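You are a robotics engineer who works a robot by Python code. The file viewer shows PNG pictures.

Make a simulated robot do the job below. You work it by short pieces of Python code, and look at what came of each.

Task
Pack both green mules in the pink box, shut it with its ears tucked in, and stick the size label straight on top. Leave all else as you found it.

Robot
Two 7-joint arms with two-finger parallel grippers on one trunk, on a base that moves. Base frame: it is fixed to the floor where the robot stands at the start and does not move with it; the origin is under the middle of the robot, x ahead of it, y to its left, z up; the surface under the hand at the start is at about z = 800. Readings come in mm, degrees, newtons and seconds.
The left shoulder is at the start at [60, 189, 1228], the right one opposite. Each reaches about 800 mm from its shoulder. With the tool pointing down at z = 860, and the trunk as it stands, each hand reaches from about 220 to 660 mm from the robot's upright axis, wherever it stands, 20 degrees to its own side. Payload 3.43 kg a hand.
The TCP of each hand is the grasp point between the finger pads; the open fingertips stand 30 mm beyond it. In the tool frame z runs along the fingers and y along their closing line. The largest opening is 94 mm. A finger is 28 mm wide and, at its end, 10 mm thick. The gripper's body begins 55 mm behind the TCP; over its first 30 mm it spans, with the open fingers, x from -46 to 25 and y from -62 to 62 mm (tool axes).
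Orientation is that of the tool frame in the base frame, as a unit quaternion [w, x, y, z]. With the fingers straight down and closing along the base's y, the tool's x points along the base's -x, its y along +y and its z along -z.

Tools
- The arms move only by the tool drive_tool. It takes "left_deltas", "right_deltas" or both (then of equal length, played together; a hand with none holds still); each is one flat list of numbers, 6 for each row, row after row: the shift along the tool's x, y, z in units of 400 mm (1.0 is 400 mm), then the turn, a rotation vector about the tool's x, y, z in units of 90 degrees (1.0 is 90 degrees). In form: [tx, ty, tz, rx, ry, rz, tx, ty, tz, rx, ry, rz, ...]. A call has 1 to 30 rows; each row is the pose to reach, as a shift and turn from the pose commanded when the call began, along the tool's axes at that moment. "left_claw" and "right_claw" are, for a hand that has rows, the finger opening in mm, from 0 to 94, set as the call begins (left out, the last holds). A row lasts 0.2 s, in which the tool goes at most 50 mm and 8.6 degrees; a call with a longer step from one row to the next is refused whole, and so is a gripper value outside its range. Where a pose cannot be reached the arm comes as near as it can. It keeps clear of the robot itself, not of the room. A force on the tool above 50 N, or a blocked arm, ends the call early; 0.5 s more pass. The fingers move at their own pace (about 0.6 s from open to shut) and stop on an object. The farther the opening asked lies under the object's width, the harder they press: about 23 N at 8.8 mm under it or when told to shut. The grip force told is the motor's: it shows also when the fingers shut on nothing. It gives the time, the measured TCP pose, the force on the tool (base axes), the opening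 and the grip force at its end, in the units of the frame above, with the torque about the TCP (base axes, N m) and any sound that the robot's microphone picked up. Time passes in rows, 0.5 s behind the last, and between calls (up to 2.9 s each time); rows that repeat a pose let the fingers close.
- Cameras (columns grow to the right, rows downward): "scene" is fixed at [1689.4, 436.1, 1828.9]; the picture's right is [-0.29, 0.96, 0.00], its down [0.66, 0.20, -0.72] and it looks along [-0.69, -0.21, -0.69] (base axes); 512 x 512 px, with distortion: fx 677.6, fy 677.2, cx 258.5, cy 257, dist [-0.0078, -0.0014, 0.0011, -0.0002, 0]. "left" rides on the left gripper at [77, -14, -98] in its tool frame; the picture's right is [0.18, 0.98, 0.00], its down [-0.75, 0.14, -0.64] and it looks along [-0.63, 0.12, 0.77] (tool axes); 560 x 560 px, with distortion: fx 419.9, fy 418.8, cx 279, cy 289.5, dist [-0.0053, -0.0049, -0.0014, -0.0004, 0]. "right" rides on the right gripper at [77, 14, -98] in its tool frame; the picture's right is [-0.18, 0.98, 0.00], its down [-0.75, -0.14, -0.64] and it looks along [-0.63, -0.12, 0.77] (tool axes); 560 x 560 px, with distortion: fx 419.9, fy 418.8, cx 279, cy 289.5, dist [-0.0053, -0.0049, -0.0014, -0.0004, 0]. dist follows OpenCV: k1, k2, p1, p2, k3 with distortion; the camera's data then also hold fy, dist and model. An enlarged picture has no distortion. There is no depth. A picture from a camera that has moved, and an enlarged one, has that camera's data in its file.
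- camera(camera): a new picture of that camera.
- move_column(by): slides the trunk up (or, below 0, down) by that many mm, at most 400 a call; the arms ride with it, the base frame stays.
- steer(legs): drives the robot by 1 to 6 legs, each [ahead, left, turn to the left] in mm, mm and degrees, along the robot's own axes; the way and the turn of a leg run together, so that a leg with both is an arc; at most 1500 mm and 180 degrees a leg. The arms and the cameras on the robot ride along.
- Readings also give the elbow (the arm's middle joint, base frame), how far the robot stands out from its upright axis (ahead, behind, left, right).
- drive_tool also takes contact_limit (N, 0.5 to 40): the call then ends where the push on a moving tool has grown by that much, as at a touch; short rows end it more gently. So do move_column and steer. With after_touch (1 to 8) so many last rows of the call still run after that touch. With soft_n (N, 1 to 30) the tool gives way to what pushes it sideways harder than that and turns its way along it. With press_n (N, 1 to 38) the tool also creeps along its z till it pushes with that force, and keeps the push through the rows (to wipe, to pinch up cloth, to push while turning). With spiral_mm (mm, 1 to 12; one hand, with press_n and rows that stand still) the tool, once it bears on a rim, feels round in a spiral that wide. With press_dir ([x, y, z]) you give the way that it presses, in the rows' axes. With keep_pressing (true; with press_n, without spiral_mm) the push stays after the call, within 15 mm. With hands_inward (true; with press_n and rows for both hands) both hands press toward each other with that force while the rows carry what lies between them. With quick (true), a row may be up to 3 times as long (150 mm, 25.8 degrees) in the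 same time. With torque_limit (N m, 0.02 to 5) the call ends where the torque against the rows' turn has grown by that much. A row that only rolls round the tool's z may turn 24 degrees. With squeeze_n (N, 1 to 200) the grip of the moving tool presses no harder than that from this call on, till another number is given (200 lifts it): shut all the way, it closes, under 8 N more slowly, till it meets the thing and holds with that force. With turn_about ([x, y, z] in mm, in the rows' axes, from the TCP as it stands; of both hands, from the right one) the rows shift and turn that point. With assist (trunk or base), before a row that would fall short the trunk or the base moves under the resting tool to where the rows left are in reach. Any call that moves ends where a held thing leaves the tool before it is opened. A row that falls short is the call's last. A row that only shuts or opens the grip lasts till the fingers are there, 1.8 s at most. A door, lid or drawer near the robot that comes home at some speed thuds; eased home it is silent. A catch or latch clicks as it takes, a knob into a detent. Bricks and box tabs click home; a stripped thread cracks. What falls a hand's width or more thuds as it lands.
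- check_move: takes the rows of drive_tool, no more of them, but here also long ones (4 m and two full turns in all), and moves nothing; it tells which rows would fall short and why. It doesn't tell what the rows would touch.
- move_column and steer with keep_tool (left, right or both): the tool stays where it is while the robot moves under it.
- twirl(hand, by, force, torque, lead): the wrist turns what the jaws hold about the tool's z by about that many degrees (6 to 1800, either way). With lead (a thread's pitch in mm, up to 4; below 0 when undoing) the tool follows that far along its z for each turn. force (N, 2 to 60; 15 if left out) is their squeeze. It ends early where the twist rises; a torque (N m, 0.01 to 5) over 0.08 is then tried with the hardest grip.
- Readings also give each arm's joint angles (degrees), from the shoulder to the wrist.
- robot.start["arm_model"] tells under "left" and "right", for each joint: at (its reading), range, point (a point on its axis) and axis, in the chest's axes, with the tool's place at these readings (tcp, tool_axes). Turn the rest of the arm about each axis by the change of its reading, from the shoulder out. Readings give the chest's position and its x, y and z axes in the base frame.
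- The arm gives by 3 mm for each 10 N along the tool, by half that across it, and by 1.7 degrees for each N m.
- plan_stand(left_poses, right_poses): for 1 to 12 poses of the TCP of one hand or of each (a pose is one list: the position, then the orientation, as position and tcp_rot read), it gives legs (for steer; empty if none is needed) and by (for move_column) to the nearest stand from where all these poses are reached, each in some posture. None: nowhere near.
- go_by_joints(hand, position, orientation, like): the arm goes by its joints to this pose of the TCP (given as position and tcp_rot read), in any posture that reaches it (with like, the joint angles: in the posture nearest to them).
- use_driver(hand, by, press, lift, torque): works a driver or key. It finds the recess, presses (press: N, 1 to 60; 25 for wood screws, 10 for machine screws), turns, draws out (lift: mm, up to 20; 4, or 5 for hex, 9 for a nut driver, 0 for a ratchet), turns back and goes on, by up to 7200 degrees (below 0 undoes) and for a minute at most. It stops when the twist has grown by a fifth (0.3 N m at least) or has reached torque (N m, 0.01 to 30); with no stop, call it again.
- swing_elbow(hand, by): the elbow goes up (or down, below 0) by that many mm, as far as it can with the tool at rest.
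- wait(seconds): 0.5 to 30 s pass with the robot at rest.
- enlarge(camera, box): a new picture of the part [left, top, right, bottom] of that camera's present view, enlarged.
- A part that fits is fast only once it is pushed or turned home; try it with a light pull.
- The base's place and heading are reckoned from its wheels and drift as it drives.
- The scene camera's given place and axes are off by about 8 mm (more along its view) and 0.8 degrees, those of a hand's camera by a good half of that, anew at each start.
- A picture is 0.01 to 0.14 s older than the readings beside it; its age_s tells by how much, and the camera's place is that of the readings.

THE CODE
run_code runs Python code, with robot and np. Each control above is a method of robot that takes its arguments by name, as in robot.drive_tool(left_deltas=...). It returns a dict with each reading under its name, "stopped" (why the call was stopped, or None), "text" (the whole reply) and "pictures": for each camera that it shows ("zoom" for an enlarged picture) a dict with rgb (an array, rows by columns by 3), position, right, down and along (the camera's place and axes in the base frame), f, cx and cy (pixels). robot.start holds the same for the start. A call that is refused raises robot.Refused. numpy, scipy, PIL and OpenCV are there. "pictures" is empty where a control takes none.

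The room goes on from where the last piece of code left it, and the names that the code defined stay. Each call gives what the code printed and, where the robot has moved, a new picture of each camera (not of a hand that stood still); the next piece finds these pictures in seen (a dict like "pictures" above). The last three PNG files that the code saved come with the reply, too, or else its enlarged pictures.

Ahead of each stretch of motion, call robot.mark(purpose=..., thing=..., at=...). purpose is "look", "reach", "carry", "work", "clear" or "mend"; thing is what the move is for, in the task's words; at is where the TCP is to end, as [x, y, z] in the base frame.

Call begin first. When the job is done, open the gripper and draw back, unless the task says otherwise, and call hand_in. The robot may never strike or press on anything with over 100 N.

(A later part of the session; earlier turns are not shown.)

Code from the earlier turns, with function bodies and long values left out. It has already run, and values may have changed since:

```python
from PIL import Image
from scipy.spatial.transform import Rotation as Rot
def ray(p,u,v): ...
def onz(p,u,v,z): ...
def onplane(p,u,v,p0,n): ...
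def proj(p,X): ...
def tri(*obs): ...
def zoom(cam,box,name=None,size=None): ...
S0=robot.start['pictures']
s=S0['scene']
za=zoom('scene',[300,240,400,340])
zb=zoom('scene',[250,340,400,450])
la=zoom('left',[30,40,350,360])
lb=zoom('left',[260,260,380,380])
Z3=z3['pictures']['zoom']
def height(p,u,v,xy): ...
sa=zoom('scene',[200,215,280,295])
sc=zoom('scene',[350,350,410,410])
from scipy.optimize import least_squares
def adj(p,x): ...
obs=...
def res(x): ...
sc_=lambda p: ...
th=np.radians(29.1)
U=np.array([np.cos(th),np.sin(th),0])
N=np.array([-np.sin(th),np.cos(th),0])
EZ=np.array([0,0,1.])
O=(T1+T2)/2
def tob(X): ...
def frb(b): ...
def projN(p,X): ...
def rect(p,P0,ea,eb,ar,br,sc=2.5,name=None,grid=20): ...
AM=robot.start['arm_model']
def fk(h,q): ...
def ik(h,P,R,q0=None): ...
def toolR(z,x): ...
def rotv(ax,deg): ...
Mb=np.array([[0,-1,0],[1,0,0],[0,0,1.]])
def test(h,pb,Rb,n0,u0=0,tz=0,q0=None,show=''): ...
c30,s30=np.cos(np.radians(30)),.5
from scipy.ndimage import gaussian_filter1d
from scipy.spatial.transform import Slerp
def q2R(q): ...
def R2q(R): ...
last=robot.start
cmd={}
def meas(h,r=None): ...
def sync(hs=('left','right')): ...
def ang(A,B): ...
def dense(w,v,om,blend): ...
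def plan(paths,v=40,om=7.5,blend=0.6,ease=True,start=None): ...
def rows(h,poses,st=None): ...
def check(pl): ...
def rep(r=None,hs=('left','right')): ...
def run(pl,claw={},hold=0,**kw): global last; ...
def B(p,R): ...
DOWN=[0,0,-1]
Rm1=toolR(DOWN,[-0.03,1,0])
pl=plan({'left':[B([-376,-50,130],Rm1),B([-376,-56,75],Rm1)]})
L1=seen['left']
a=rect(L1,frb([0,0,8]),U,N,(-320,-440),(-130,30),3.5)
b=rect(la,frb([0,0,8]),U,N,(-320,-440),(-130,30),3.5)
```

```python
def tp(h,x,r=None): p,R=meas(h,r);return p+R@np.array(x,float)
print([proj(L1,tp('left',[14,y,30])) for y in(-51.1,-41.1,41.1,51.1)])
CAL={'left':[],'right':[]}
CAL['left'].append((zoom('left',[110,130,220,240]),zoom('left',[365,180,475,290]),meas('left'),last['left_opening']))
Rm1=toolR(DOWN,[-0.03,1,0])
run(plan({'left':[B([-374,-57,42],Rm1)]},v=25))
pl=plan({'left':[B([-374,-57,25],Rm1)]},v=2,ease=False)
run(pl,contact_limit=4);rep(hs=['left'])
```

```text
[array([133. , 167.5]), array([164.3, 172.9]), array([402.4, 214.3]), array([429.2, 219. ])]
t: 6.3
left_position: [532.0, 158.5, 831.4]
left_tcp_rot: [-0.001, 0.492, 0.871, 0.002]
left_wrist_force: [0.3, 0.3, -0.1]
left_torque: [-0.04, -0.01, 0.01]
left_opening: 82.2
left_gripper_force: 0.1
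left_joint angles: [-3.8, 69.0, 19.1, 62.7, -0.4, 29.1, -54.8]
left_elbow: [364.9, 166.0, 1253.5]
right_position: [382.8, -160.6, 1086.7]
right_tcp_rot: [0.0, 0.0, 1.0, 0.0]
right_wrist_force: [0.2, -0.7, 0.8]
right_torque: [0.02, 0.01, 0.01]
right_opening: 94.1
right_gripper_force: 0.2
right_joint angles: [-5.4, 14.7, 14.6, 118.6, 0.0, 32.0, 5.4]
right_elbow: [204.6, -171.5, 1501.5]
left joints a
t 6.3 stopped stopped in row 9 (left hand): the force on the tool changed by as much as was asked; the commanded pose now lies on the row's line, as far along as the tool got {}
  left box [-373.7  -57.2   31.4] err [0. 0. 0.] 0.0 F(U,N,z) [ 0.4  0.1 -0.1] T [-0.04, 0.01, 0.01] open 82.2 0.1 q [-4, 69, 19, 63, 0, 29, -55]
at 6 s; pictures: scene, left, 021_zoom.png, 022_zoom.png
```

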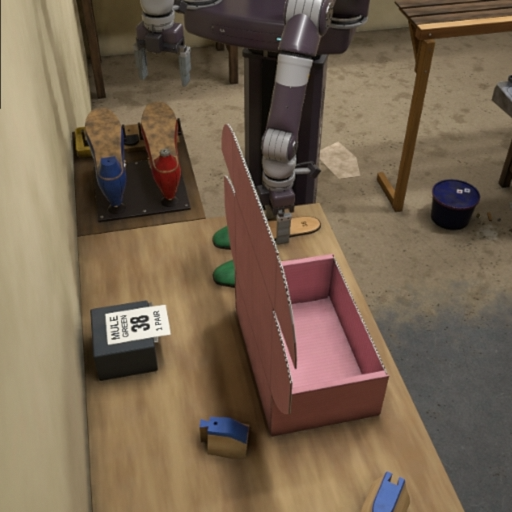

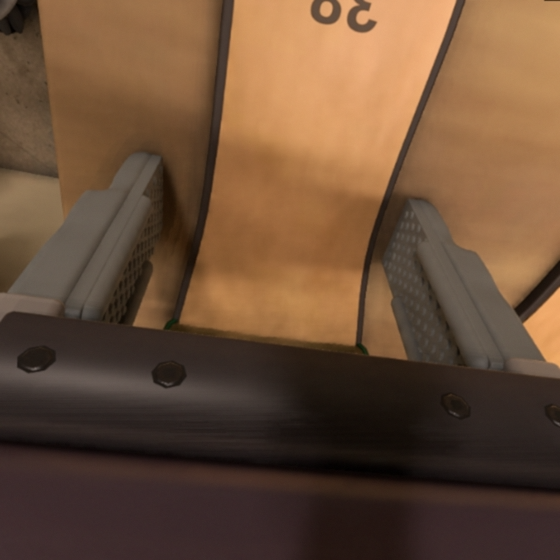

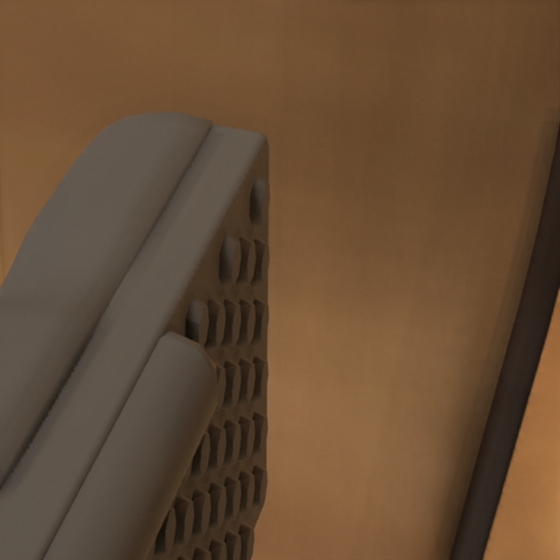

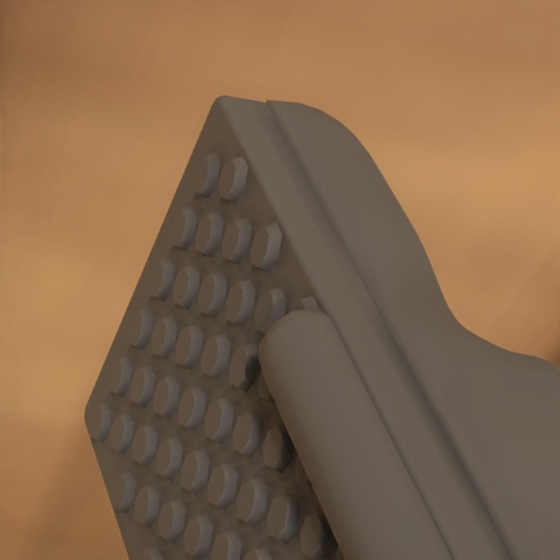

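```python
p,R=cmd['left']
run({'left':[(p+[0,0,.5],R)]},claw={'left':0},hold=3);rep(hs=['left'])
if last['left_opening']>50:
    robot.mark(purpose='carry',thing='first green mule',at=[420,150,1030])
    Rc=toolR(DOWN,[0,1,0])
    run(plan({'left':[(p+[0,0,70],R),([420,150,1030],Rc)]},v=35));rep(hs=['left'])
```

```text
t 7.4 stopped None {}
  left box [-374.9  -55.8   30.8] err [-1.7  0.7 -1.1] 0.4 F(U,N,z) [ 0.  -0.1  0.5] T [0.09, -0.02, 0.04] open 68.9 22.9 q [-4, 69, 19, 63, 0, 29, -56]
t 9.7 stopped None {}
  left box [-477.5   -8.5  228.5] err [-2.4  0.6 -1.5] 0.2 F(U,N,z) [-0.1 -0.  -2.2] T [0.06, -0.02, 0.02] open 68.9 23.2 q [-6, 21, 26, 104, 0, 28, -84]
at 10 s; pictures: scene, left
```

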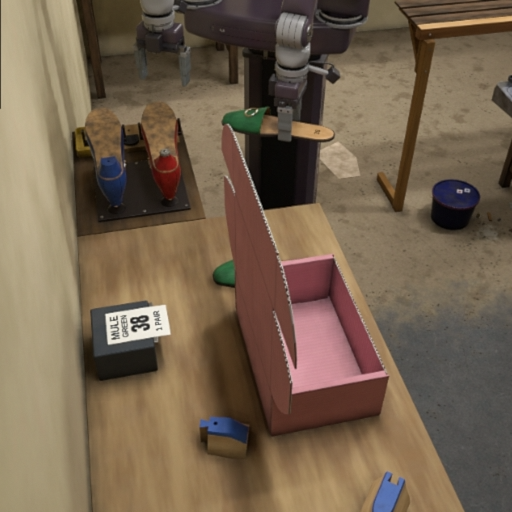

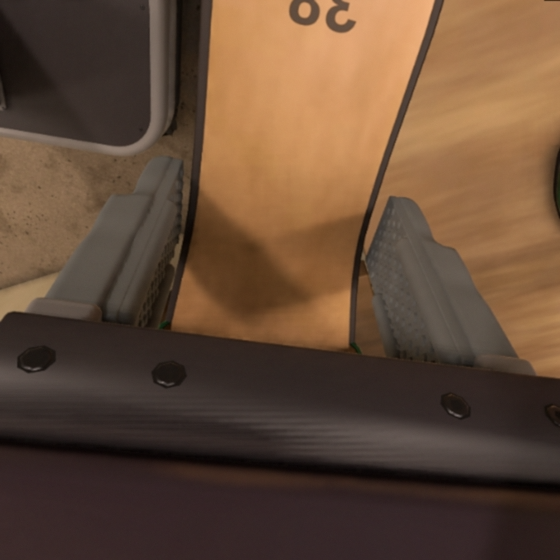

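```python
L2=seen['left'];S2=seen['scene']
for z in (150,250,350): print(z,onz(L2,177,30,z),onz(L2,60,147,z),onz(L2,165,140,z))
def simlegs(p0,h0,legs):
    p=np.array(p0,float);h=h0;out=[]
    for a,l,t in legs:
        for i in range(50):
            hm=np.radians(h+t/100);p=p+np.array([a*np.cos(hm)-l*np.sin(hm),a*np.sin(hm)+l*np.cos(hm)])/50;h+=t/50;out.append((*p,h))
    return np.array(out)
def legto(p0,h0,p1,h1):
    t=h1-h0;M=np.c_[simlegs([0,0],h0,[[1,0,t]])[-1,:2],simlegs([0,0],h0,[[0,1,t]])[-1,:2]]
    return list(np.linalg.solve(M,np.array(p1)-p0))+[t]
W=[((0.5,0.9),0.2),(frb([-640,470,0])[:2],-30),(frb([0,375,0])[:2],-60.9)]
legs=[legto(np.array(a[0]),a[1],b[0],b[1]) for a,b in zip(W[:-1],W[1:])];print(np.array(legs))
for x,y,h in simlegs([0.5,.9],.2,legs)[::6]:
    Rz=rotv(EZ,h);c=np.array([x,y,0])
    print(tob(c)[:2],round(h),'corners',tob(c+Rz@[260,-260,0])[:2],tob(c+Rz@[260,260,0])[:2],'rear',(c+Rz@[-230,260,0])[:2],'rh',tob(c+Rz@[383,-160,0])[:2],'lh',tob(c+Rz@[420,150,0])[:2])
print(tri((sc_(S2),222,121),(sc_(S2),222,121)) if 0 else '')
zoom('scene',[200,40,360,200]);
```

```text
150 [226.5  54.  150. ] [ -39.7 -237.2  150. ] [ 205.  -175.6  150. ]
250 [244.5  71.9 250. ] [   5.5 -189.4  250. ] [ 225.1 -134.2  250. ]
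350 [262.4  89.8 350. ] [  50.6 -141.7  350. ] [245.3 -92.8 350. ]
[[-85.7 488.9 -30.2]
 [265.3 598.8 -30.9]]
[-911.5   72.9] 0 corners [-813.3 -281.4] [-557.2  171.2] rear [-229.4  272.3] rh [-657.  -254.9] lh [-472.1   -3.4]
[-889.8  128.4] -4 corners [-814.1 -231.4] [-530.  204.] rear [-220.4  345.2] rh [-656.5 -214.9] lh [-456.1   24.5]
[-864.6  182.4] -8 corners [-811.9 -181.5] [-500.7  235.1] rear [-206.8  417.4] rh [-653.5 -175. ] lh [-438.3   51.2]
[-836.1  234.6] -11 corners [-806.4 -131.9] [-469.6  264.3] rear [-188.7  488.6] rh [-648.  -135.4] lh [-419.    76.8]
[-804.3  285. ] -15 corners [-797.9  -82.6] [-436.7  291.4] rear [-166.1  558.5] rh [-640.   -96.2] lh [-398.   101.1]
[-769.4  333.2] -19 corners [-786.3  -34.1] [-402.1  316.4] rear [-139.1  626.8] rh [-629.5  -57.5] lh [-375.5  124.1]
[-731.5  379.2] -22 corners [-771.6   13.7] [-366.   339.2] rear [-107.9  693.3] rh [-616.6  -19.6] lh [-351.7  145.5]
[-690.8  422.7] -26 corners [-753.9   60.4] [-328.6  359.6] rear [-72.6 757.7] rh [-601.3   17.4] lh [-326.5  165.5]
[-647.5  463.5] -29 corners [-733.3  105.9] [-289.9  377.7] rear [-33.2 819.7] rh [-583.8   53.3] lh [-300.1  183.8]
[-574.8  476.2] -33 corners [-683.5  125. ] [-223.5  367.6] rear [ 46.1 870.2] rh [-537.6   62.8] lh [-246.2  174.7]
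[-496.3  479.1] -37 corners [-627.4  135.6] [-152.8  347.9] rear [135.7 913.4] rh [-485.9   64.1] lh [-187.9  156.9]
[-417.7  476.8] -41 corners [-570.8  142.5] [-83.4 323.7] rear [227.8 950.8] rh [-434.2   62.1] lh [-130.8  135.4]
[-339.5  469.5] -44 corners [-513.9  145.8] [-15.8 295.1] rear [322.2 982.1] rh [-382.8   56.7] lh [-75.2 110.2]
[-261.9  457.1] -48 corners [-456.9  145.4] [ 49.8 262.1] rear [ 418.4 1007.2] rh [-331.8   48. ] lh [-21.4  81.5]
[-185.3  439.7] -52 corners [-400.   141.2] [113.2 225. ] rear [ 516.  1026.1] rh [-281.5   36. ] lh [30.4 49.4]
[-109.9  417.4] -55 corners [-343.5  133.5] [174.  183.9] rear [ 614.7 1038.6] rh [-232.1   20.7] lh [80.1 14. ]
[-36.2 390.3] -59 corners [-287.6  122.1] [232.1 138.9] rear [ 713.9 1044.7] rh [-183.7    2.4] lh [127.3 -24.6]
at 10 s; pictures: 029_zoom.png
```

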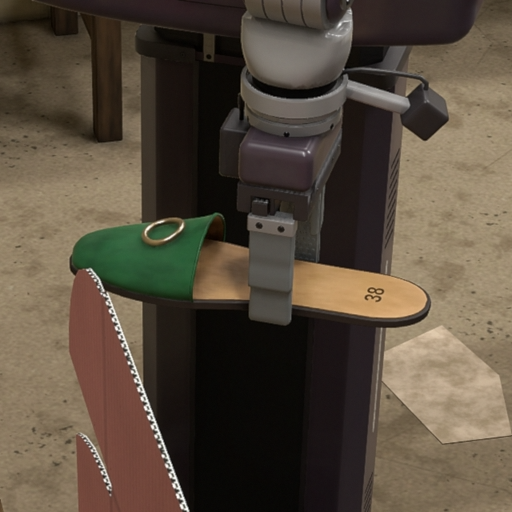

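```python
robot.mark(purpose='carry',thing='first green mule',at=frb([150,-45,230]).tolist())
last=robot.steer(legs=[[float(x) for x in l] for l in legs]);sync();print(last['text']);rep()
```

```text
t: 16.0
left_position: [981.0, 411.7, 1030.1]
left_tcp_rot: [0.0, 0.973, 0.231, -0.001]
left_wrist_force: [-1.1, 0.2, -1.5]
left_torque: [0.04, -0.1, 0.02]
left_opening: 68.9
left_gripper_force: 22.6
left_joint angles: [-6.0, 21.2, 26.6, 103.9, 0.3, 28.1, -84.4]
left_elbow: [925.7, 562.8, 1454.8]
right_position: [687.7, 303.4, 1085.1]
right_tcp_rot: [-0.001, 0.524, 0.852, 0.001]
right_wrist_force: [0.0, 0.0, 0.2]
right_torque: [-0.01, 0.01, 0.05]
right_opening: 94.1
right_gripper_force: 0.0
right_joint angles: [-5.4, 14.8, 14.6, 118.5, 0.0, 32.1, 5.4]
right_elbow: [595.1, 451.9, 1503.4]
trunk travel left (down, up): [-800.0, 190.0]
robot x, y, heading: [654.9, 714.3, -63.1]
stands out: [466.0, 257.0, 260.0, 262.0]
chest position: [657.7, 714.5, 1227.6]
chest axes: [[0.4511, -0.8925, -0.0011], [0.8925, 0.4511, 0.001], [-0.0004, -0.0014, 1.0]]
t 16.0 stopped None {}
  left box [141.8 -54.3 230.1] err [0. 0. 0.] 0.0 F(U,N,z) [-0.9  0.7 -1.5] T [-0.01, -0.11, 0.02] open 68.9 22.6 q [-6, 21, 27, 104, 0, 28, -84]
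  right box [-167.2   -6.3  285.1] err [0. 0. 0.] 0.0 F(U,N,z) [0.  0.  0.2] T [-0.0, 0.01, 0.05] open 94.1 0.0 q [-5, 15, 15, 118, 0, 32, 5]
at 16 s; pictures: scene, right, left
```

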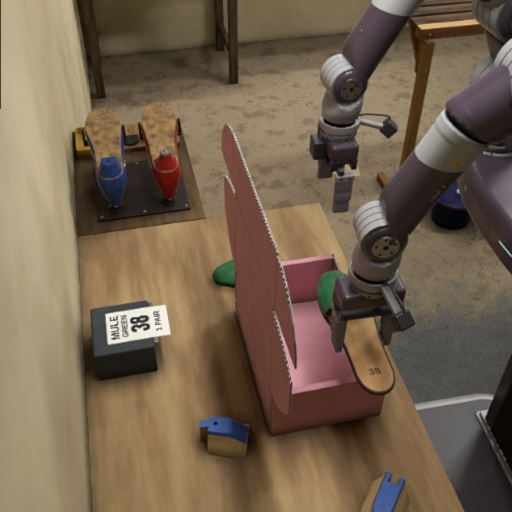

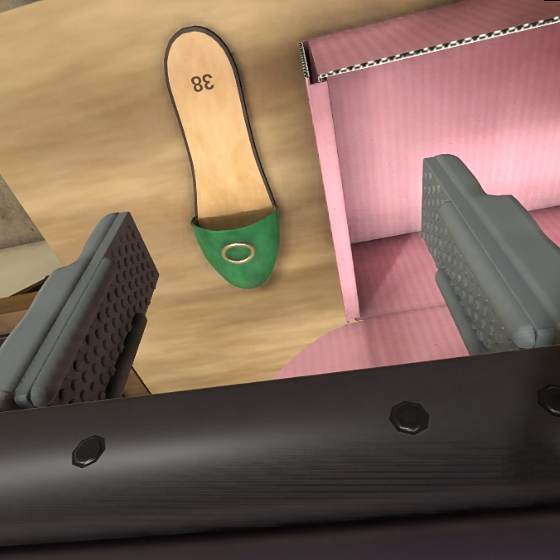

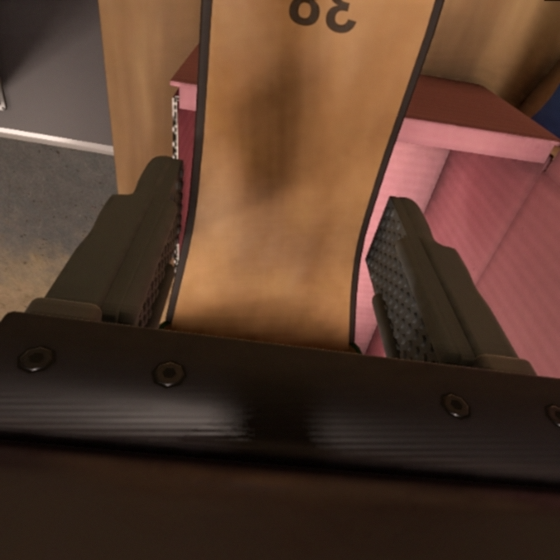

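```python
R3=seen['right'];L3=seen['left'];S3=seen['scene'];P3={h:meas(h) for h in cmd}
r3a=zoom('right',[275,20,365,110],'a.png');r3b=zoom('right',[260,230,420,390],'b.png');l3a=zoom('left',[140,50,230,140],'c.png')
```

```text
at 16 s; pictures: a.png, b.png, c.png
```

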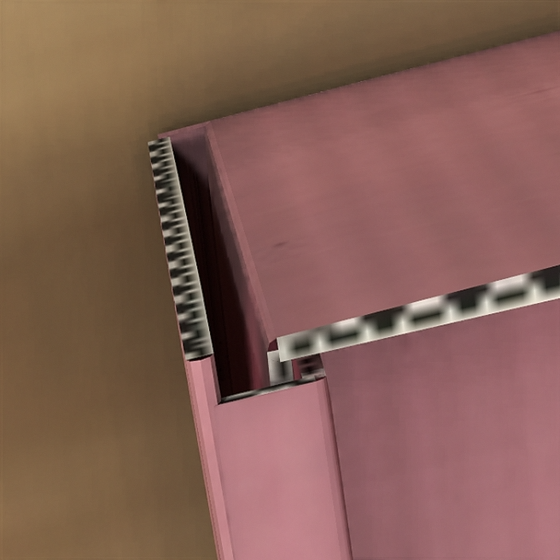

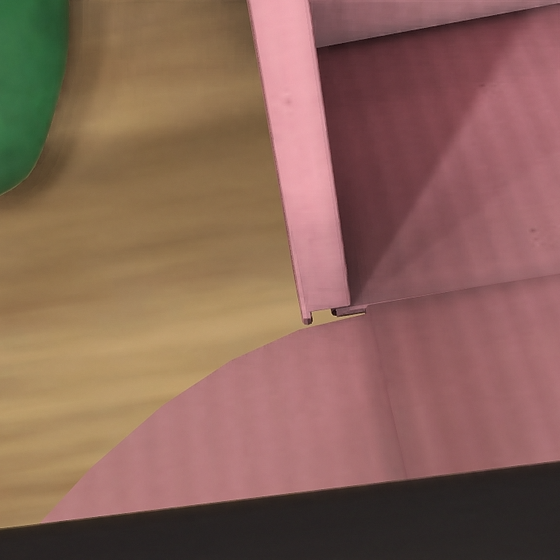

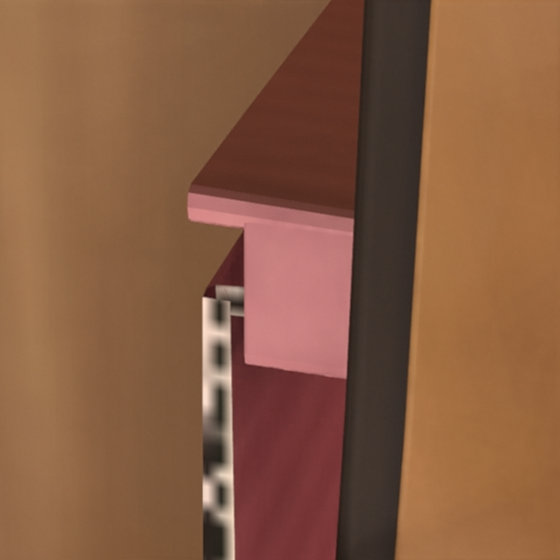

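```python
l3b=zoom('left',[470,100,560,190],'a.png');s3a=zoom('scene',[305,140,390,225],'b.png');s3b=zoom('scene',[315,290,425,400],'c.png')
```

```text
at 16 s; pictures: a.png, b.png, c.png
```

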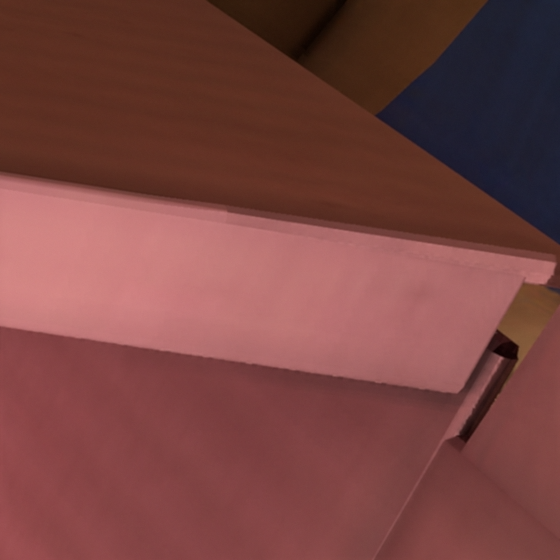

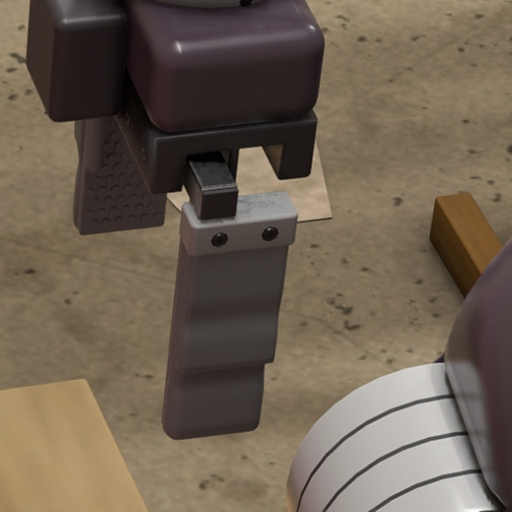

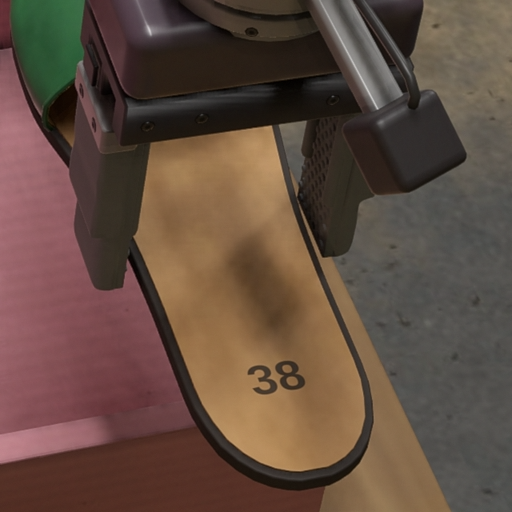

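```python
print('R top front',tob(onz(r3a,185,360,915)),'bottom',tob(onz(r3a,149,142,800)),'top back',tob(onz(r3b,303,323,915)))
print('L top front',tob(onz(l3a,190,186,915)),'top back',tob(onz(l3b,555,256,915)))
print('R details',[tob(onz(r3a,*uv,915)) for uv in [(212,357),(268,352),(279,338),(218,403),(326,377),(283,361)]])
print('R back details',[tob(onz(r3b,*uv,915)) for uv in [(350,305),(366,312),(333,315)]])
print('L details',[tob(onz(l3a,*uv,915)) for uv in [(189,219),(216,287),(203,297),(246,362),(231,301)]])
print('scene finger', proj(sc_(s3a),tp('right',[0,55,30])),proj(sc_(s3a),tp('right',[14,-47,30])),proj(sc_(s3a),tp('right',[-14,-47,30])))
print('scene finger L', proj(sc_(s3b),tp('left',[14,39.5,30])),proj(sc_(s3b),tp('left',[14,-39.5,30])))
r3c=zoom('right',[130,10,330,300],'a.png');r3d=zoom('right',[85,195,185,295],'b.png');r3e=zoom('right',[395,140,495,240],'c.png')
```

```text
R top front [-150.4    4.   115. ] bottom [-149.9    3.     0. ] top back [-150.8 -202.1  115. ]
L top front [160.8   2.  115. ] top back [ 159.9 -194.1  115. ]
R details [array([-147.8,    3.7,  115. ]), array([-142.6,    2.9,  115. ]), array([-141.4,    3.9,  115. ]), array([-148. ,   -0.4,  115. ]), array([-137.5,   -0.5,  115. ]), array([-141.3,    1.8,  115. ])]
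R back details [array([-138.4, -198.4,  115. ]), array([-134.6, -201.7,  115. ]), array([-143. , -200.9,  115. ])]
L details [array([158.5,   2.1, 115. ]), array([153.9,   0.2, 115. ]), array([153. ,   1.2, 115. ]), array([148.6,  -2. , 115. ]), array([153. ,  -0.9, 115. ])]
scene finger [226.3 438.1] [181.7 232.5] [ 96.4 241.8]
scene finger L [115.1 296.2] [340.6 264. ]
at 16 s; pictures: a.png, b.png, c.png
```

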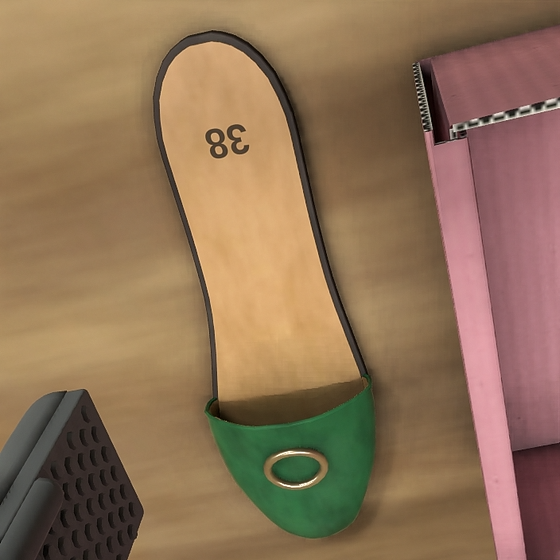

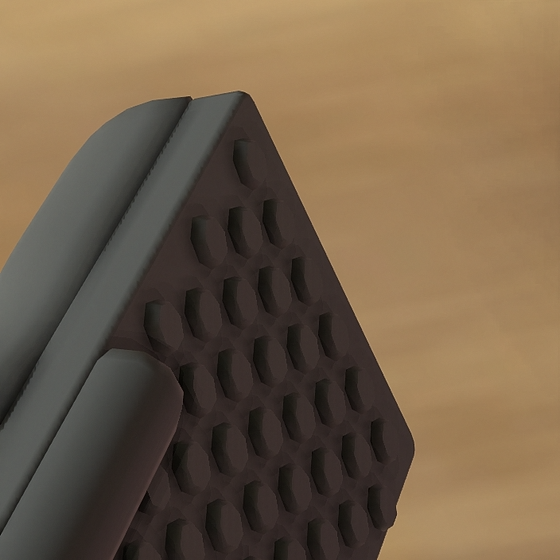

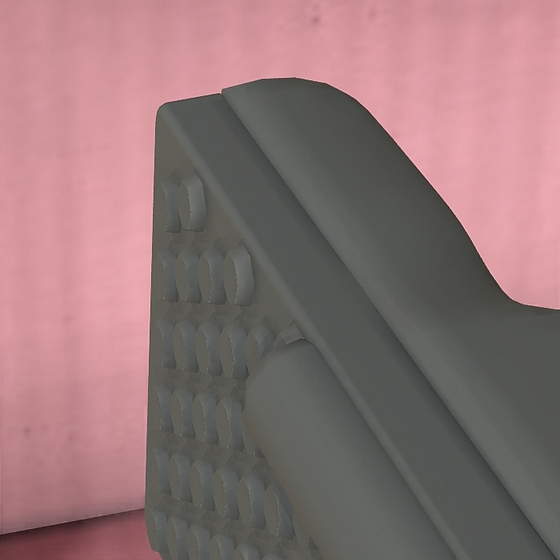

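```python
def cal(p,x):
    q=dict(p);C=np.c_[p['right'],p['down'],p['along']]
    q['position']=np.array(p['position'])+C@x[:3];C2=C@Rot.from_rotvec(np.radians(x[3:6])).as_matrix()
    q['right'],q['down'],q['along']=C2.T;return q
def pxs(p): return p['f']/420.
cl=CAL['left'][0]
FOBS=[('left',cl[0],cl[2],82.2,1,-1,(267,134)),('left',cl[0],cl[2],82.2,-1,-1,(267,503)),('left',cl[1],cl[2],82.2,1,1,(220,95)),('left',cl[1],cl[2],82.2,-1,1,(84,415)),
 ('right',r3d,P3['right'],94.1,1,-1,(247,90)),('right',r3d,P3['right'],94.1,-1,-1,(416,447)),('right',r3e,P3['right'],94.1,1,1,(157,103)),('right',r3e,P3['right'],94.1,-1,1,(145,527))]
# (camera, picture, epoch, (su,sd,sh), pixel): point = (su*W/2, -sd*D, sh*H)
BOBS=[('right',r3a,1,(-1,0,1),(185,360)),('right',r3a,1,(-1,0,0),(149,142)),('right',r3b,1,(-1,1,1),(303,323)),
 ('left',l3a,1,(1,0,1),(190,186)),('left',l3b,1,(1,1,1),(555,256)),('left',lb,0,(-1,0,0),(295,158)),
 ('scene',zb,0,(1,0,0),(443,323)),('scene',sc,0,(1,0,1),(334,219)),('scene',zb,0,(1,1,0),(72,395)),('scene',za,0,(-1,0,1),(173,72))]
# free points: name -> epoch-0 guess in box frame
FREE={'38a':[-377,12,8],'38b':[-238,-6,8]}
POBS=[('left',la,0,'38a',(413,111)),('scene',Z3,0,'38a',(367,108)),('left',la,0,'38b',(461,355)),('right',r3c,1,'38b',(227,141))]
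SOBS=[(p,np.array(X)+[0,0,0],uv) for p,X,uv in obs]
O0=O.copy();th0=th
def bw(pose,b):
    t=th0+np.radians(pose[2]);u=np.array([np.cos(t),np.sin(t),0]);n=np.array([-np.sin(t),np.cos(t),0])
    u0=np.array([np.cos(th0),np.sin(th0),0]);n0=np.array([-np.sin(th0),np.cos(th0),0])
    return O0+pose[0]*u0+pose[1]*n0+b[0]*u+b[1]*n+b[2]*EZ
NE=2
def unpack(x):
    d=dict(left=x[0:6],right=x[6:12],scene=x[12:18],fg=x[18:21],dim=x[21:24]+[305,200,115],pose=x[24:24+3*NE].reshape(NE,3))
    d['free']={k:np.array(v)+x[24+3*NE+3*i:27+3*NE+3*i] for i,(k,v) in enumerate(FREE.items())};return d
def resid(x,show=False):
    d=unpack(x);r=[];W_,D_,H_=d['dim']
    for h,p,(P,R),op,sx,sy,uv in FOBS:
        X=P+R@[sx*(14+d['fg'][0]),sy*(op/2+d['fg'][1]),30+d['fg'][2]];e=(proj(cal(p,d[h]),X)-uv)/pxs(p);r+=list(e/1.0)
        if show:print('F',h,e)
    for h,p,ep,(a,b,c),uv in BOBS:
        e=(proj(cal(p,d[h]),bw(d['pose'][ep],[a*W_/2,-b*D_,c*H_]))-uv)/pxs(p);r+=list(e/(0.25 if h=='scene' else 1.0))
        if show:print('B',h,ep,(a,b,c),e)
    for h,p,ep,k,uv in POBS:
        e=(proj(cal(p,d[h]),bw(d['pose'][ep],d['free'][k]))-uv)/pxs(p);r+=list(e/(0.4 if h=='scene' else 1.0))
        if show:print('P',h,k,e)
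    for p,X,uv in SOBS:
        e=(proj(cal(p,d['scene']),X)-uv)/pxs(p);r+=list(e/0.6)
        if show:print('S',e)
    for h in('left','right'): r+=list(d[h][:3]/3.5)+list(d[h][3:]/0.4)
    r+=list(d['scene'][:3]/[6,6,10])+list(d['scene'][3:]/0.7)+list(d['fg']/[.7,.7,1.])
    for k in FREE: r.append((d['free'][k][2]-FREE[k][2])/2)
    return np.array(r)
def solve(show=True):
    global SOL,O,U,N,th
    o=least_squares(resid,np.zeros(24+3*NE+3*len(FREE)));SOL=unpack(o.x);resid(o.x,show)
    for k,v in SOL.items():print(k,np.round(v,2).tolist() if k!='free' else v)
solve()
```

```text
F left [ 0.6 -0.1]
F left [-0.3 -0.5]
F left [-0.3  0.3]
F left [-0.2  0.5]
F right [ 0.1 -0.5]
F right [0.1 0.1]
F right [-0.   0.5]
F right [0.  0.3]
B right 1 (-1, 0, 1) [ 0.2 -0.2]
B right 1 (-1, 0, 0) [-0.4 -0.1]
B right 1 (-1, 1, 1) [ 0.  -0.8]
B left 1 (1, 0, 1) [-0.2  0.5]
B left 1 (1, 1, 1) [ 0.7 -0.2]
B left 0 (-1, 0, 0) [-0.6 -0.8]
B scene 0 (1, 0, 0) [-0.   0.1]
B scene 0 (1, 0, 1) [-0.1 -0.1]
B scene 0 (1, 1, 0) [0.1 0. ]
B scene 0 (-1, 0, 1) [0.1 0.1]
P left 38a [-0.2  0.1]
P scene 38a [ 0.1 -0.1]
P left 38b [0.3 0.2]
P right 38b [-0.1  0.2]
S [ 0.3 -0.2]
S [-0.4  0. ]
S [ 0.  -0.2]
S [-0.3 -0.2]
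left [-1.08, 6.01, 0.14, 0.24, 0.04, 0.24]
right [2.0, 0.1, 4.34, 0.61, -0.28, 0.08]
scene [2.81, 1.87, -7.16, 0.52, 0.85, -0.18]
fg [-0.08, 1.25, 0.17]
dim [305.36, 199.89, 115.01]
pose [[2.71, 1.48, 0.07], [3.33, 3.73, -0.36]]
free {'38a': array([-376.6,    9.8,    7.5]), '38b': array([-235.2,   -9.9,    7.2])}
at 16 s; pictures: none, as the robot has not moved
```

```python
def setbox(pose):
    global O,U,N,th
    O=bw(pose,[0,0,0]);th=th0+np.radians(pose[2]);U=np.array([np.cos(th),np.sin(th),0]);N=np.array([-np.sin(th),np.cos(th),0])
setbox(SOL['pose'][1])
cL=lambda p:cal(p,SOL['left']);cR=lambda p:cal(p,SOL['right'])
def cS(p,ep=None):
    # scene camera expressed in the present wheel-reckoned frame
    q=cal(p,SOL['scene']);ep=NE-1 if ep is None else ep;a,b=SOL['pose'][0],SOL['pose'][ep];Rz=rotv(EZ,b[2]-a[2])
    q['position']=bw(b,[0,0,0])+Rz@(q['position']-bw(a,[0,0,0]))
    for k in('right','down','along'):q[k]=Rz@q[k]
    return q
rect(cR(r3c),frb([0,0,8]),U,N,(-170,-310),(-240,50),3,'top.png');
print('R details',[tob(onz(cR(r3a),*uv,915)) for uv in [(185,360),(212,357),(268,352),(279,338),(218,403),(326,377),(283,361)]])
print('R back details',[tob(onz(cR(r3b),*uv,915)) for uv in [(303,323),(350,305),(366,312),(333,315)]])
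print('L details',[tob(onz(cL(l3a),*uv,915)) for uv in [(190,186),(189,219),(216,287),(203,297),(246,362),(231,301)]])
print('toe2 scene',tob(onz(cS(sa),83,385,808)))
P,R=meas('left')
zs=P[2]-30-1.2+7.5
for uv in [(297,483),(277,377),(372,425),(205,430),(155,295),(320,280)]: print('in tool',R.T@(onz(cS(s3b),*uv,zs)-P))
for uv in [(200,0),(443,0),(322,14),(187,230),(366,230),(170,315),(356,335)]: print('in tool L',R.T@(onz(cL(L3),*uv,zs)-P))
print('scene finger', proj(cS(s3a),tp('right',[0,55,30])),proj(cS(s3a),tp('right',[14,-48,30])),proj(cS(s3a),tp('right',[-14,-48,30])))
```

```text
R details [array([-152.8,   -0. ,  115. ]), array([-150.3,   -0.3,  115. ]), array([-145.1,   -1.1,  115. ]), array([-143.9,   -0.1,  115. ]), array([-150.4,   -4.4,  115. ]), array([-140.1,   -4.4,  115. ]), array([-143.9,   -2.1,  115. ])]
R back details [array([-152.8, -200.9,  115. ]), array([-140.7, -197.3,  115. ]), array([-137. , -200.5,  115. ]), array([-145.2, -199.8,  115. ])]
L details [array([152.9,  -0.1, 115. ]), array([150.5,   0. , 115. ]), array([145.9,  -1.9, 115. ]), array([145. ,  -0.9, 115. ]), array([140.5,  -4.2, 115. ]), array([145. ,  -3.1, 115. ])]
toe2 scene [-252.2 -230.6    8. ]
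in tool [104.5   3.4  23.5]
in tool [63.4 -3.3 23.6]
in tool [ 87.3 -27.5  23.5]
in tool [79.5 26.1 23.5]
in tool [23.5 26.3 23.6]
in tool [ 27.3 -30.1  23.7]
in tool L [ 56.6 -33.7  23.6]
in tool L [67.5 25.1 23.6]
in tool L [59.2 -3.5 23.6]
in tool L [-10.3 -34.   23.7]
in tool L [ 0.6 26.9 23.7]
in tool L [-52.2 -39.1  23.8]
in tool L [-50.2  38.9  23.8]
scene finger [211.6 435.3] [164.8 229.1] [ 80.  238.4]
at 16 s; pictures: top.png
```

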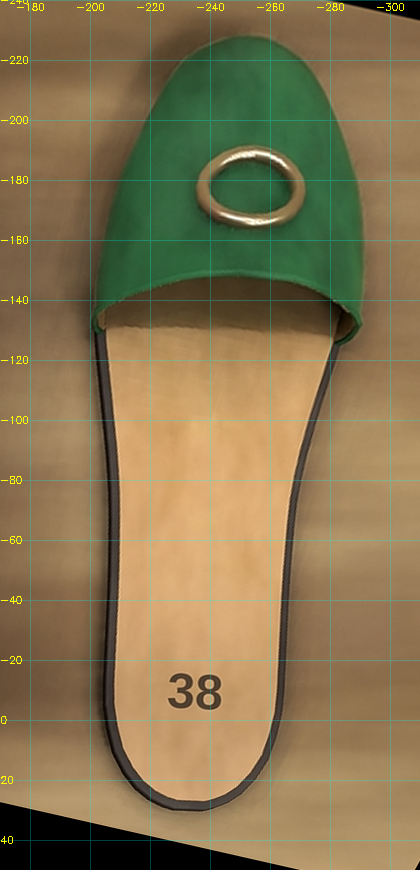

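```python
Rp1=rotv([1,0,0],-3)@toolR(DOWN,[1,-0.02,0])
print(Rp1[:,2])
Rm2=toolR(DOWN,[0.045,1,0])
pl=plan({'left':[B([26,-120,185],Rp1),B([26,-138,110],Rp1),B([26,-143,50],Rp1)],'right':[B([-237,-68,150],Rm2),B([-237,-73,50],Rm2)]},v=32)
print(check(pl))
robot.mark(purpose='carry',thing='first green mule',at=frb([26,-144,36]).tolist())
run(pl,claw={'right':82});rep()
```

```text
[ 0.  -0.1 -1. ]
every row is in reach
t 19.2 stopped None {}
  left box [  27.8 -145.8   48.6] err [ 2.9 -1.6 -1.4] 0.2 F(U,N,z) [ 0.6  0.3 -1.5] T [-0.02, -0.1, -0.01] open 68.9 23.3 q [-19, 63, 23, 67, -3, 25, -68]
  right box [-235.1  -73.9   52.3] err [2.1 0.1 2.3] 0.3 F(U,N,z) [0.1 0.  0. ] T [0.0, 0.0, 0.01] open 82.0 0.1 q [5, 56, 23, 89, 0, 12, -5]
at 19 s; pictures: scene, right, left
```

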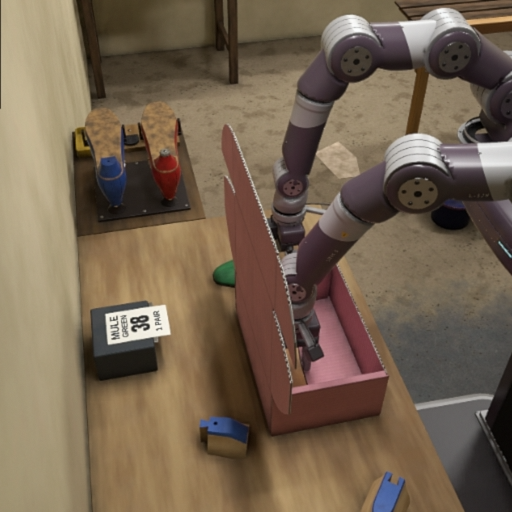

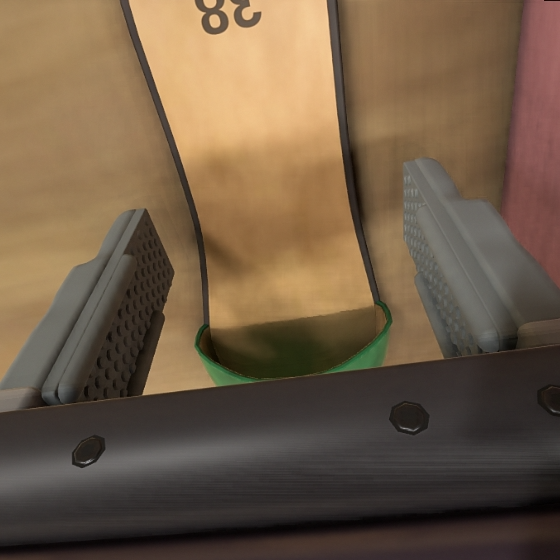

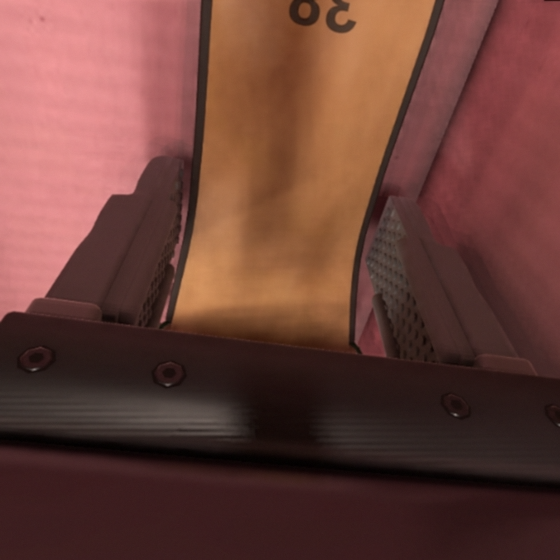

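```python
L4=seen['left'];R4=seen['right'];sync()
print([tob(onz(cL(L4),*uv,802.6)) for uv in [(497,0),(420,200),(358,340)]])
print([tob(onz(cR(R4),*uv,807.5)) for uv in [(228,14),(123,0),(335,0),(196,230),(355,215),(203,310),(380,300)]])
FREE['38b']=[-235,-10,7.5];POBS.append(('right',R4,1,'38b',(228,14)))
pl=plan({'left':[B([26.5,-145,40],Rp1)],'right':[B([-238.5,-74,39],Rm2)]},v=14,ease=False)
run(pl)
pl=plan({'left':[B([26.5,-145,32],Rp1)],'right':[B([-238.5,-74,31],Rm2)]},v=2,ease=False)
run(pl,contact_limit=3);rep()
```

```text
[array([  98.8, -199.1,    2.6]), array([  32.3, -200.6,    2.6]), array([ -49.2, -198.5,    2.6])]
[array([-234.8,  -12.6,    7.5]), array([-262. ,   -2.7,    7.5]), array([-205. ,  -16.3,    7.5]), array([-268.4,  -76.9,    7.5]), array([-207.8,  -84.5,    7.5]), array([-280. , -117. ,    7.5]), array([-202.2, -129.3,    7.5])]
t: 21.4
left_position: [921.7, 280.9, 833.9]
left_tcp_rot: [0.024, 0.971, 0.238, 0.005]
left_wrist_force: [1.4, -0.9, 1.2]
left_torque: [0.05, -0.07, 0.02]
left_opening: 68.9
left_gripper_force: 22.6
left_joint angles: [-18.9, 65.3, 22.4, 65.1, -2.2, 24.4, -68.5]
left_elbow: [895.2, 444.8, 1267.0]
right_position: [656.9, 215.5, 833.3]
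right_tcp_rot: [0.0, 0.53, 0.848, -0.001]
right_wrist_force: [0.5, -0.9, -0.2]
right_torque: [-0.02, 0.01, 0.0]
right_opening: 82.0
right_gripper_force: 0.1
right_joint angles: [5.4, 58.7, 23.2, 86.8, -1.3, 11.0, -3.3]
right_elbow: [625.1, 298.8, 1296.3]
left joi
t 21.4 stopped stopped in row 4 (left hand): the force on the tool changed by as much as was asked; the commanded pose now lies on the row's line, as far along as the tool got {}
  left box [  23.9 -143.4   33.9] err [0. 0. 0.] 0.0 F(U,N,z) [ 0.8 -1.5  1.2] T [0.01, -0.09, 0.02] open 68.9 22.6 q [-19, 65, 22, 65, -2, 24, -68]
  right box [-239.7  -73.4   33.3] err [0. 0. 0.] 0.0 F(U,N,z) [ 0.  -1.  -0.2] T [-0.01, 0.02, 0.0] open 82.0 0.1 q [5, 59, 23, 87, -1, 11, -3]
at 21 s; pictures: scene, right, left
```

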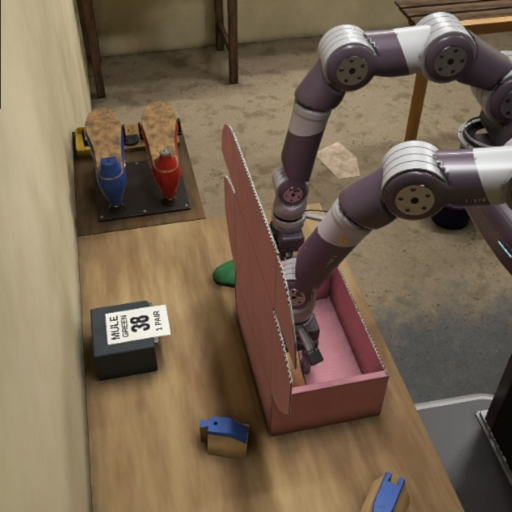

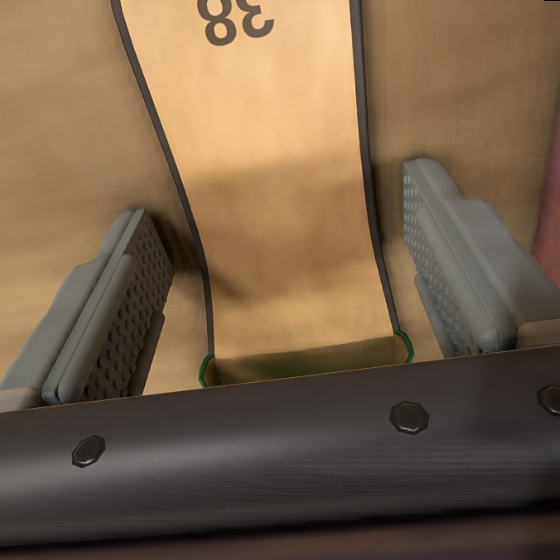

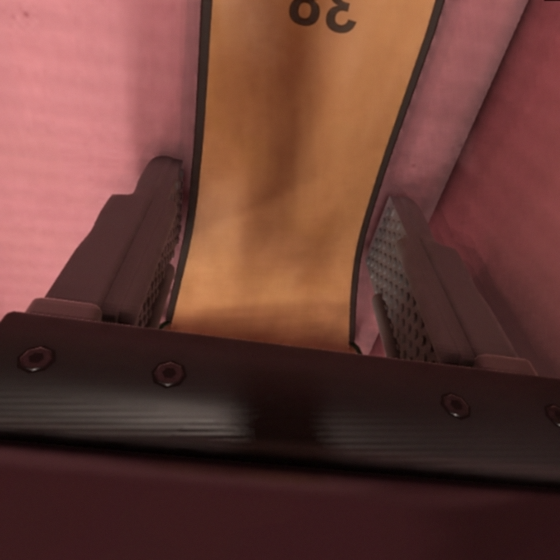

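```python
robot.mark(purpose='reach',thing='second green mule',at=frb([-238.5,-74,31.8]).tolist())
pr=B([-238.5,-74,31.8],Rm2);pL=(cmd['left'][0]+1.5*U+[0,0,.5],cmd['left'][1])
run({'right':[pr],'left':[pL]},claw={'left':77,'right':0},hold=3);rep()
def Rd(sd,yaw,t):
    y,t=np.radians(yaw),np.radians(t);return toolR([-sd*np.cos(y)*np.cos(t),-np.sin(y)*np.cos(t),-np.sin(t)],[0,0,-1])
def chest(r=None): r=r or last;return np.array(r['chest position']),np.array(r['chest axes']).T
def simarm(h,poses,q=None,every=3):
    c,A=chest();q=np.array(last[h+'_joint angles'] if q is None else q,float)
    for i,(p,R) in enumerate(poses):
        q1,e=ik(h,A.T@(p-c),A.T@R,q);dq=np.abs(q1-q).max();q=q1
        if i%every==0 or i==len(poses)-1 or e>1 or dq>25:
            pts=fk(h,q)[2]@A.T+c;print(i,'err %.1f dq %.0f'%(e,dq),q.round(0),'tcp',tob(p).round(0),'wrist',tob(pts[5]).round(0),'elb',tob(pts[3]).round(0))
    return q
wl=[B([25,-138,120],Rp1),B([35,-115,185],Rp1),B([170,-70,235],toolR(DOWN,[0.5,0.87,0])),B([250,-80,255],Rd(1,90,45)),B([290,-130,245],Rd(1,45,20))]
Rp2=rotv([1,0,0],3)@toolR(DOWN,[1,0.0,0])
wr=[B([-240,-62,62],Rm2),B([-240,-15,120],Rm2),B([-225,-15,185],toolR(DOWN,[.25,1,0])),B([-60,-45,195],toolR(DOWN,[1,.2,0])),B([26,-60,180],Rp2)]
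pl=plan({'left':wl,'right':wr},v=38,om=7.8)
print(len(pl['left']),check(pl));ql=simarm('left',pl['left']);simarm('right',pl['right'])
p2=plan({'left':[B([285,-199,252],Rd(1,0,15)),B([215,-199,235],Rd(1,0,15))]},start={'left':pl['left'][-1]});simarm('left',p2['left'],ql)
```

```text
t 22.2 stopped None {}
  left box [  25.6 -143.4   36.2] err [0.2 0.1 1.8] 0.0 F(U,N,z) [-0.8 -0.8  0.8] T [-0.01, 0.03, -0.01] open 76.8 0.1 q [-19, 65, 22, 65, -2, 24, -69]
  right box [-237.8  -73.8   32.6] err [0.5 0.6 0.8] 0.2 F(U,N,z) [0.4 0.5 1.7] T [-0.01, 0.05, -0.02] open 67.9 23.1 q [5, 59, 23, 86, -1, 11, -3]
27 left hand would fall short: row 25, 26, 27 (row 25: joint 3, 6 at its end (1 is at the shoulder); short by 10.0 mm and 7.0 degrees; another posture of the arm reaches the last pose; with assist the robot looks for a place from which the rows are in reach)
0 err 0.0 dq 3 [-19.  62.  23.  68.  -2.  25. -69.] tcp [  25. -142.   57.] wrist [  26. -132.  262.] elb [ 81.  15. 485.]
3 err 0.0 dq 7 [-19.  42.  24.  83.  -2.  29. -68.] tcp [  33. -122.  164.] wrist [  33. -112.  369.] elb [ 93.  49. 581.]
6 err 0.0 dq 5 [-14.  32.  25.  92.  -2.  29. -55.] tcp [  76. -101.  200.] wrist [ 75. -94. 405.] elb [122.  69. 619.]
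9 err 0.0 dq 5 [ -7.  26.  26.  98.  -1.  29. -39.] tcp [127. -84. 219.] wrist [126. -81. 424.] elb [152.  82. 641.]
12 err 0.0 dq 4 [  0.  20.  27. 104.   2.  26. -28.] tcp [175. -71. 236.] wrist [178. -59. 441.] elb [182. 102. 660.]
15 err 0.0 dq 21 [  8.  -6.  60.  97.  35.   9. -56.] tcp [210. -75. 245.] wrist [220.   2. 434.] elb [202. 165. 653.]
16 err 0.0 dq 26 [ 11. -17.  74.  91.  61.   8. -80.] tcp [221. -76. 248.] wrist [231.  22. 427.] elb [204. 192. 639.]
17 err 0.0 dq 65 [  13.  -17.   73.   96.  127.   11. -143.] tcp [232. -78. 251.] wrist [240.  40. 418.] elb [208. 194. 641.]
18 err 0.0 dq 19 [  16.  -17.   74.   99.  146.   19. -161.] tcp [244. -80. 253.] wrist [248.  56. 407.] elb [213. 195. 639.]
21 err 0.0 dq 11 [  31.   -4.   72.   93.  119.   43. -157.] tcp [265. -99. 251.] wrist [317.  59. 371.] elb [259. 166. 616.]
23 err 1.8 dq 28 [  37.   -6.   94.   60.   93.   54. -141.] tcp [ 277. -114.  248.] wrist [370.  40. 346.] elb [270. 180. 558.]
24 err 32.6 dq 6 [  36.   -3.   94.   54.   90.   54. -140.] tcp [ 283. -121.  247.] wrist [372.  21. 346.] elb [271. 172. 550.]
25 err 57.5 dq 8 [  35.    3.   86.   57.   90.   54. -144.] tcp [ 288. -127.  246.] wrist [374.   6. 347.] elb [278. 155. 555.]
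26 err 69.7 dq 8 [  34.    8.   78.   62.   90.   54. -147.] tcp [ 290. -130.  245.] wrist [376.  -2. 348.] elb [285. 142. 562.]
0 err 0.0 dq 2 [ 5. 57. 24. 89. -0. 11. -5.] tcp [-239.  -68.   44.] wrist [-239.  -68.  249.] elb [-228.   17.  508.]
3 err 0.0 dq 4 [  6.  44.  26. 102.  -0.   9.  -5.] tcp [-240.  -33.  100.] wrist [-240.  -33.  305.] elb [-229.   42.  567.]
6 err 0.0 dq 4 [  5.  32.  25. 111.  -0.  12.   3.] tcp [-230.  -15.  158.] wrist [-230.  -15.  363.] elb [-219.   74.  621.]
9 err 0.0 dq 6 [  0.  28.  23. 113.  -0.  16.  20.] tcp [-203.  -19.  186.] wrist [-203.  -19.  391.] elb [-199.   89.  641.]
12 err 0.0 dq 7 [ -6.  29.  22. 112.  -0.  17.  40.] tcp [-168.  -25.  188.] wrist [-168.  -25.  393.] elb [-176.   88.  641.]
15 err 0.0 dq 6 [-11.  30.  21. 110.  -0.  19.  60.] tcp [-133.  -32.  191.] wrist [-133.  -32.  396.] elb [-153.   88.  640.]
18 err 0.0 dq 6 [-17.  31.  20. 107.  -0.  22.  79.] tcp [-98. -38. 193.] wrist [-98. -38. 398.] elb [-132.   89.  637.]
21 err 0.0 dq 6 [-22.  34.  19. 103.   0.  25.  97.] tcp [-60. -45. 193.] wrist [-60. -46. 399.] elb [-109.   89.  631.]
24 err 0.0 dq 5 [-29.  41.  15.  94.   2.  31. 112.] tcp [ -0. -55. 185.] wrist [  0. -63. 389.] elb [-74.  82. 608.]
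26 err 0.0 dq 2 [-32.  45.  14.  90.   3.  35. 117.] tcp [ 26. -60. 180.] wrist [ 26. -71. 385.] elb [-59.  79. 596.]
0 err 79.7 dq 35 [  34.   27.   43.   86.   90.   54. -155.] tcp [ 290. -136.  246.] wrist [386. -19. 356.] elb [312.  98. 591.]
1 err 93.6 dq 55 [  33.   57.  -12.  115.   87.   54. -159.] tcp [ 289. -146.  247.] wrist [393. -40. 360.] elb [328.  66. 603.]
2 err 109.7 dq 4 [  32.   58.  -12.  112.   82.   54. -157.] tcp [ 288. -156.  248.] wrist [390. -56. 360.] elb [323.  60. 598.]
3 err 127.6 dq 4 [  30.   59.  -12.  109.   78.   54. -156.] tcp [ 287. -167.  249.] wrist [385. -70. 360.] elb [318.  54. 594.]
4 err 146.8 dq 4 [  29.   60.  -12.  107.   75.   54. -156.] tcp [ 287. -177.  250.] wrist [379. -83. 360.] elb [313.  48. 590.]
5 err 166.6 dq 3 [  27.   61.  -12.  105.   72.   54. -156.] tcp [ 285. -187.  251.] wrist [372. -94. 359.] elb [307.  43. 586.]
6 err 181.3 dq 2 [  25.   61.  -12.  104.   69.   54. -156.] tcp [ 279. -195.  250.] wrist [ 362. -103.  357.] elb [300.  38. 583.]
7 err 180.1 dq 3 [  23.   62.  -12.  104.   70.   54. -157.] tcp [ 255. -199.  245.] wrist [ 344. -110.  353.] elb [289.  32. 579.]
8 err 171.9 dq 3 [  20.   63.  -12.  104.   71.   54. -157.] tcp [ 229. -199.  238.] wrist [ 325. -116.  348.] elb [278.  26. 576.]
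9 err 167.5 dq 1 [  19.   63.  -12.  103.   72.   54. -157.] tcp [ 215. -199.  235.] wrist [ 315. -119.  345.] elb [272.  23. 574.]
at 22 s; pictures: scene, right, left
```

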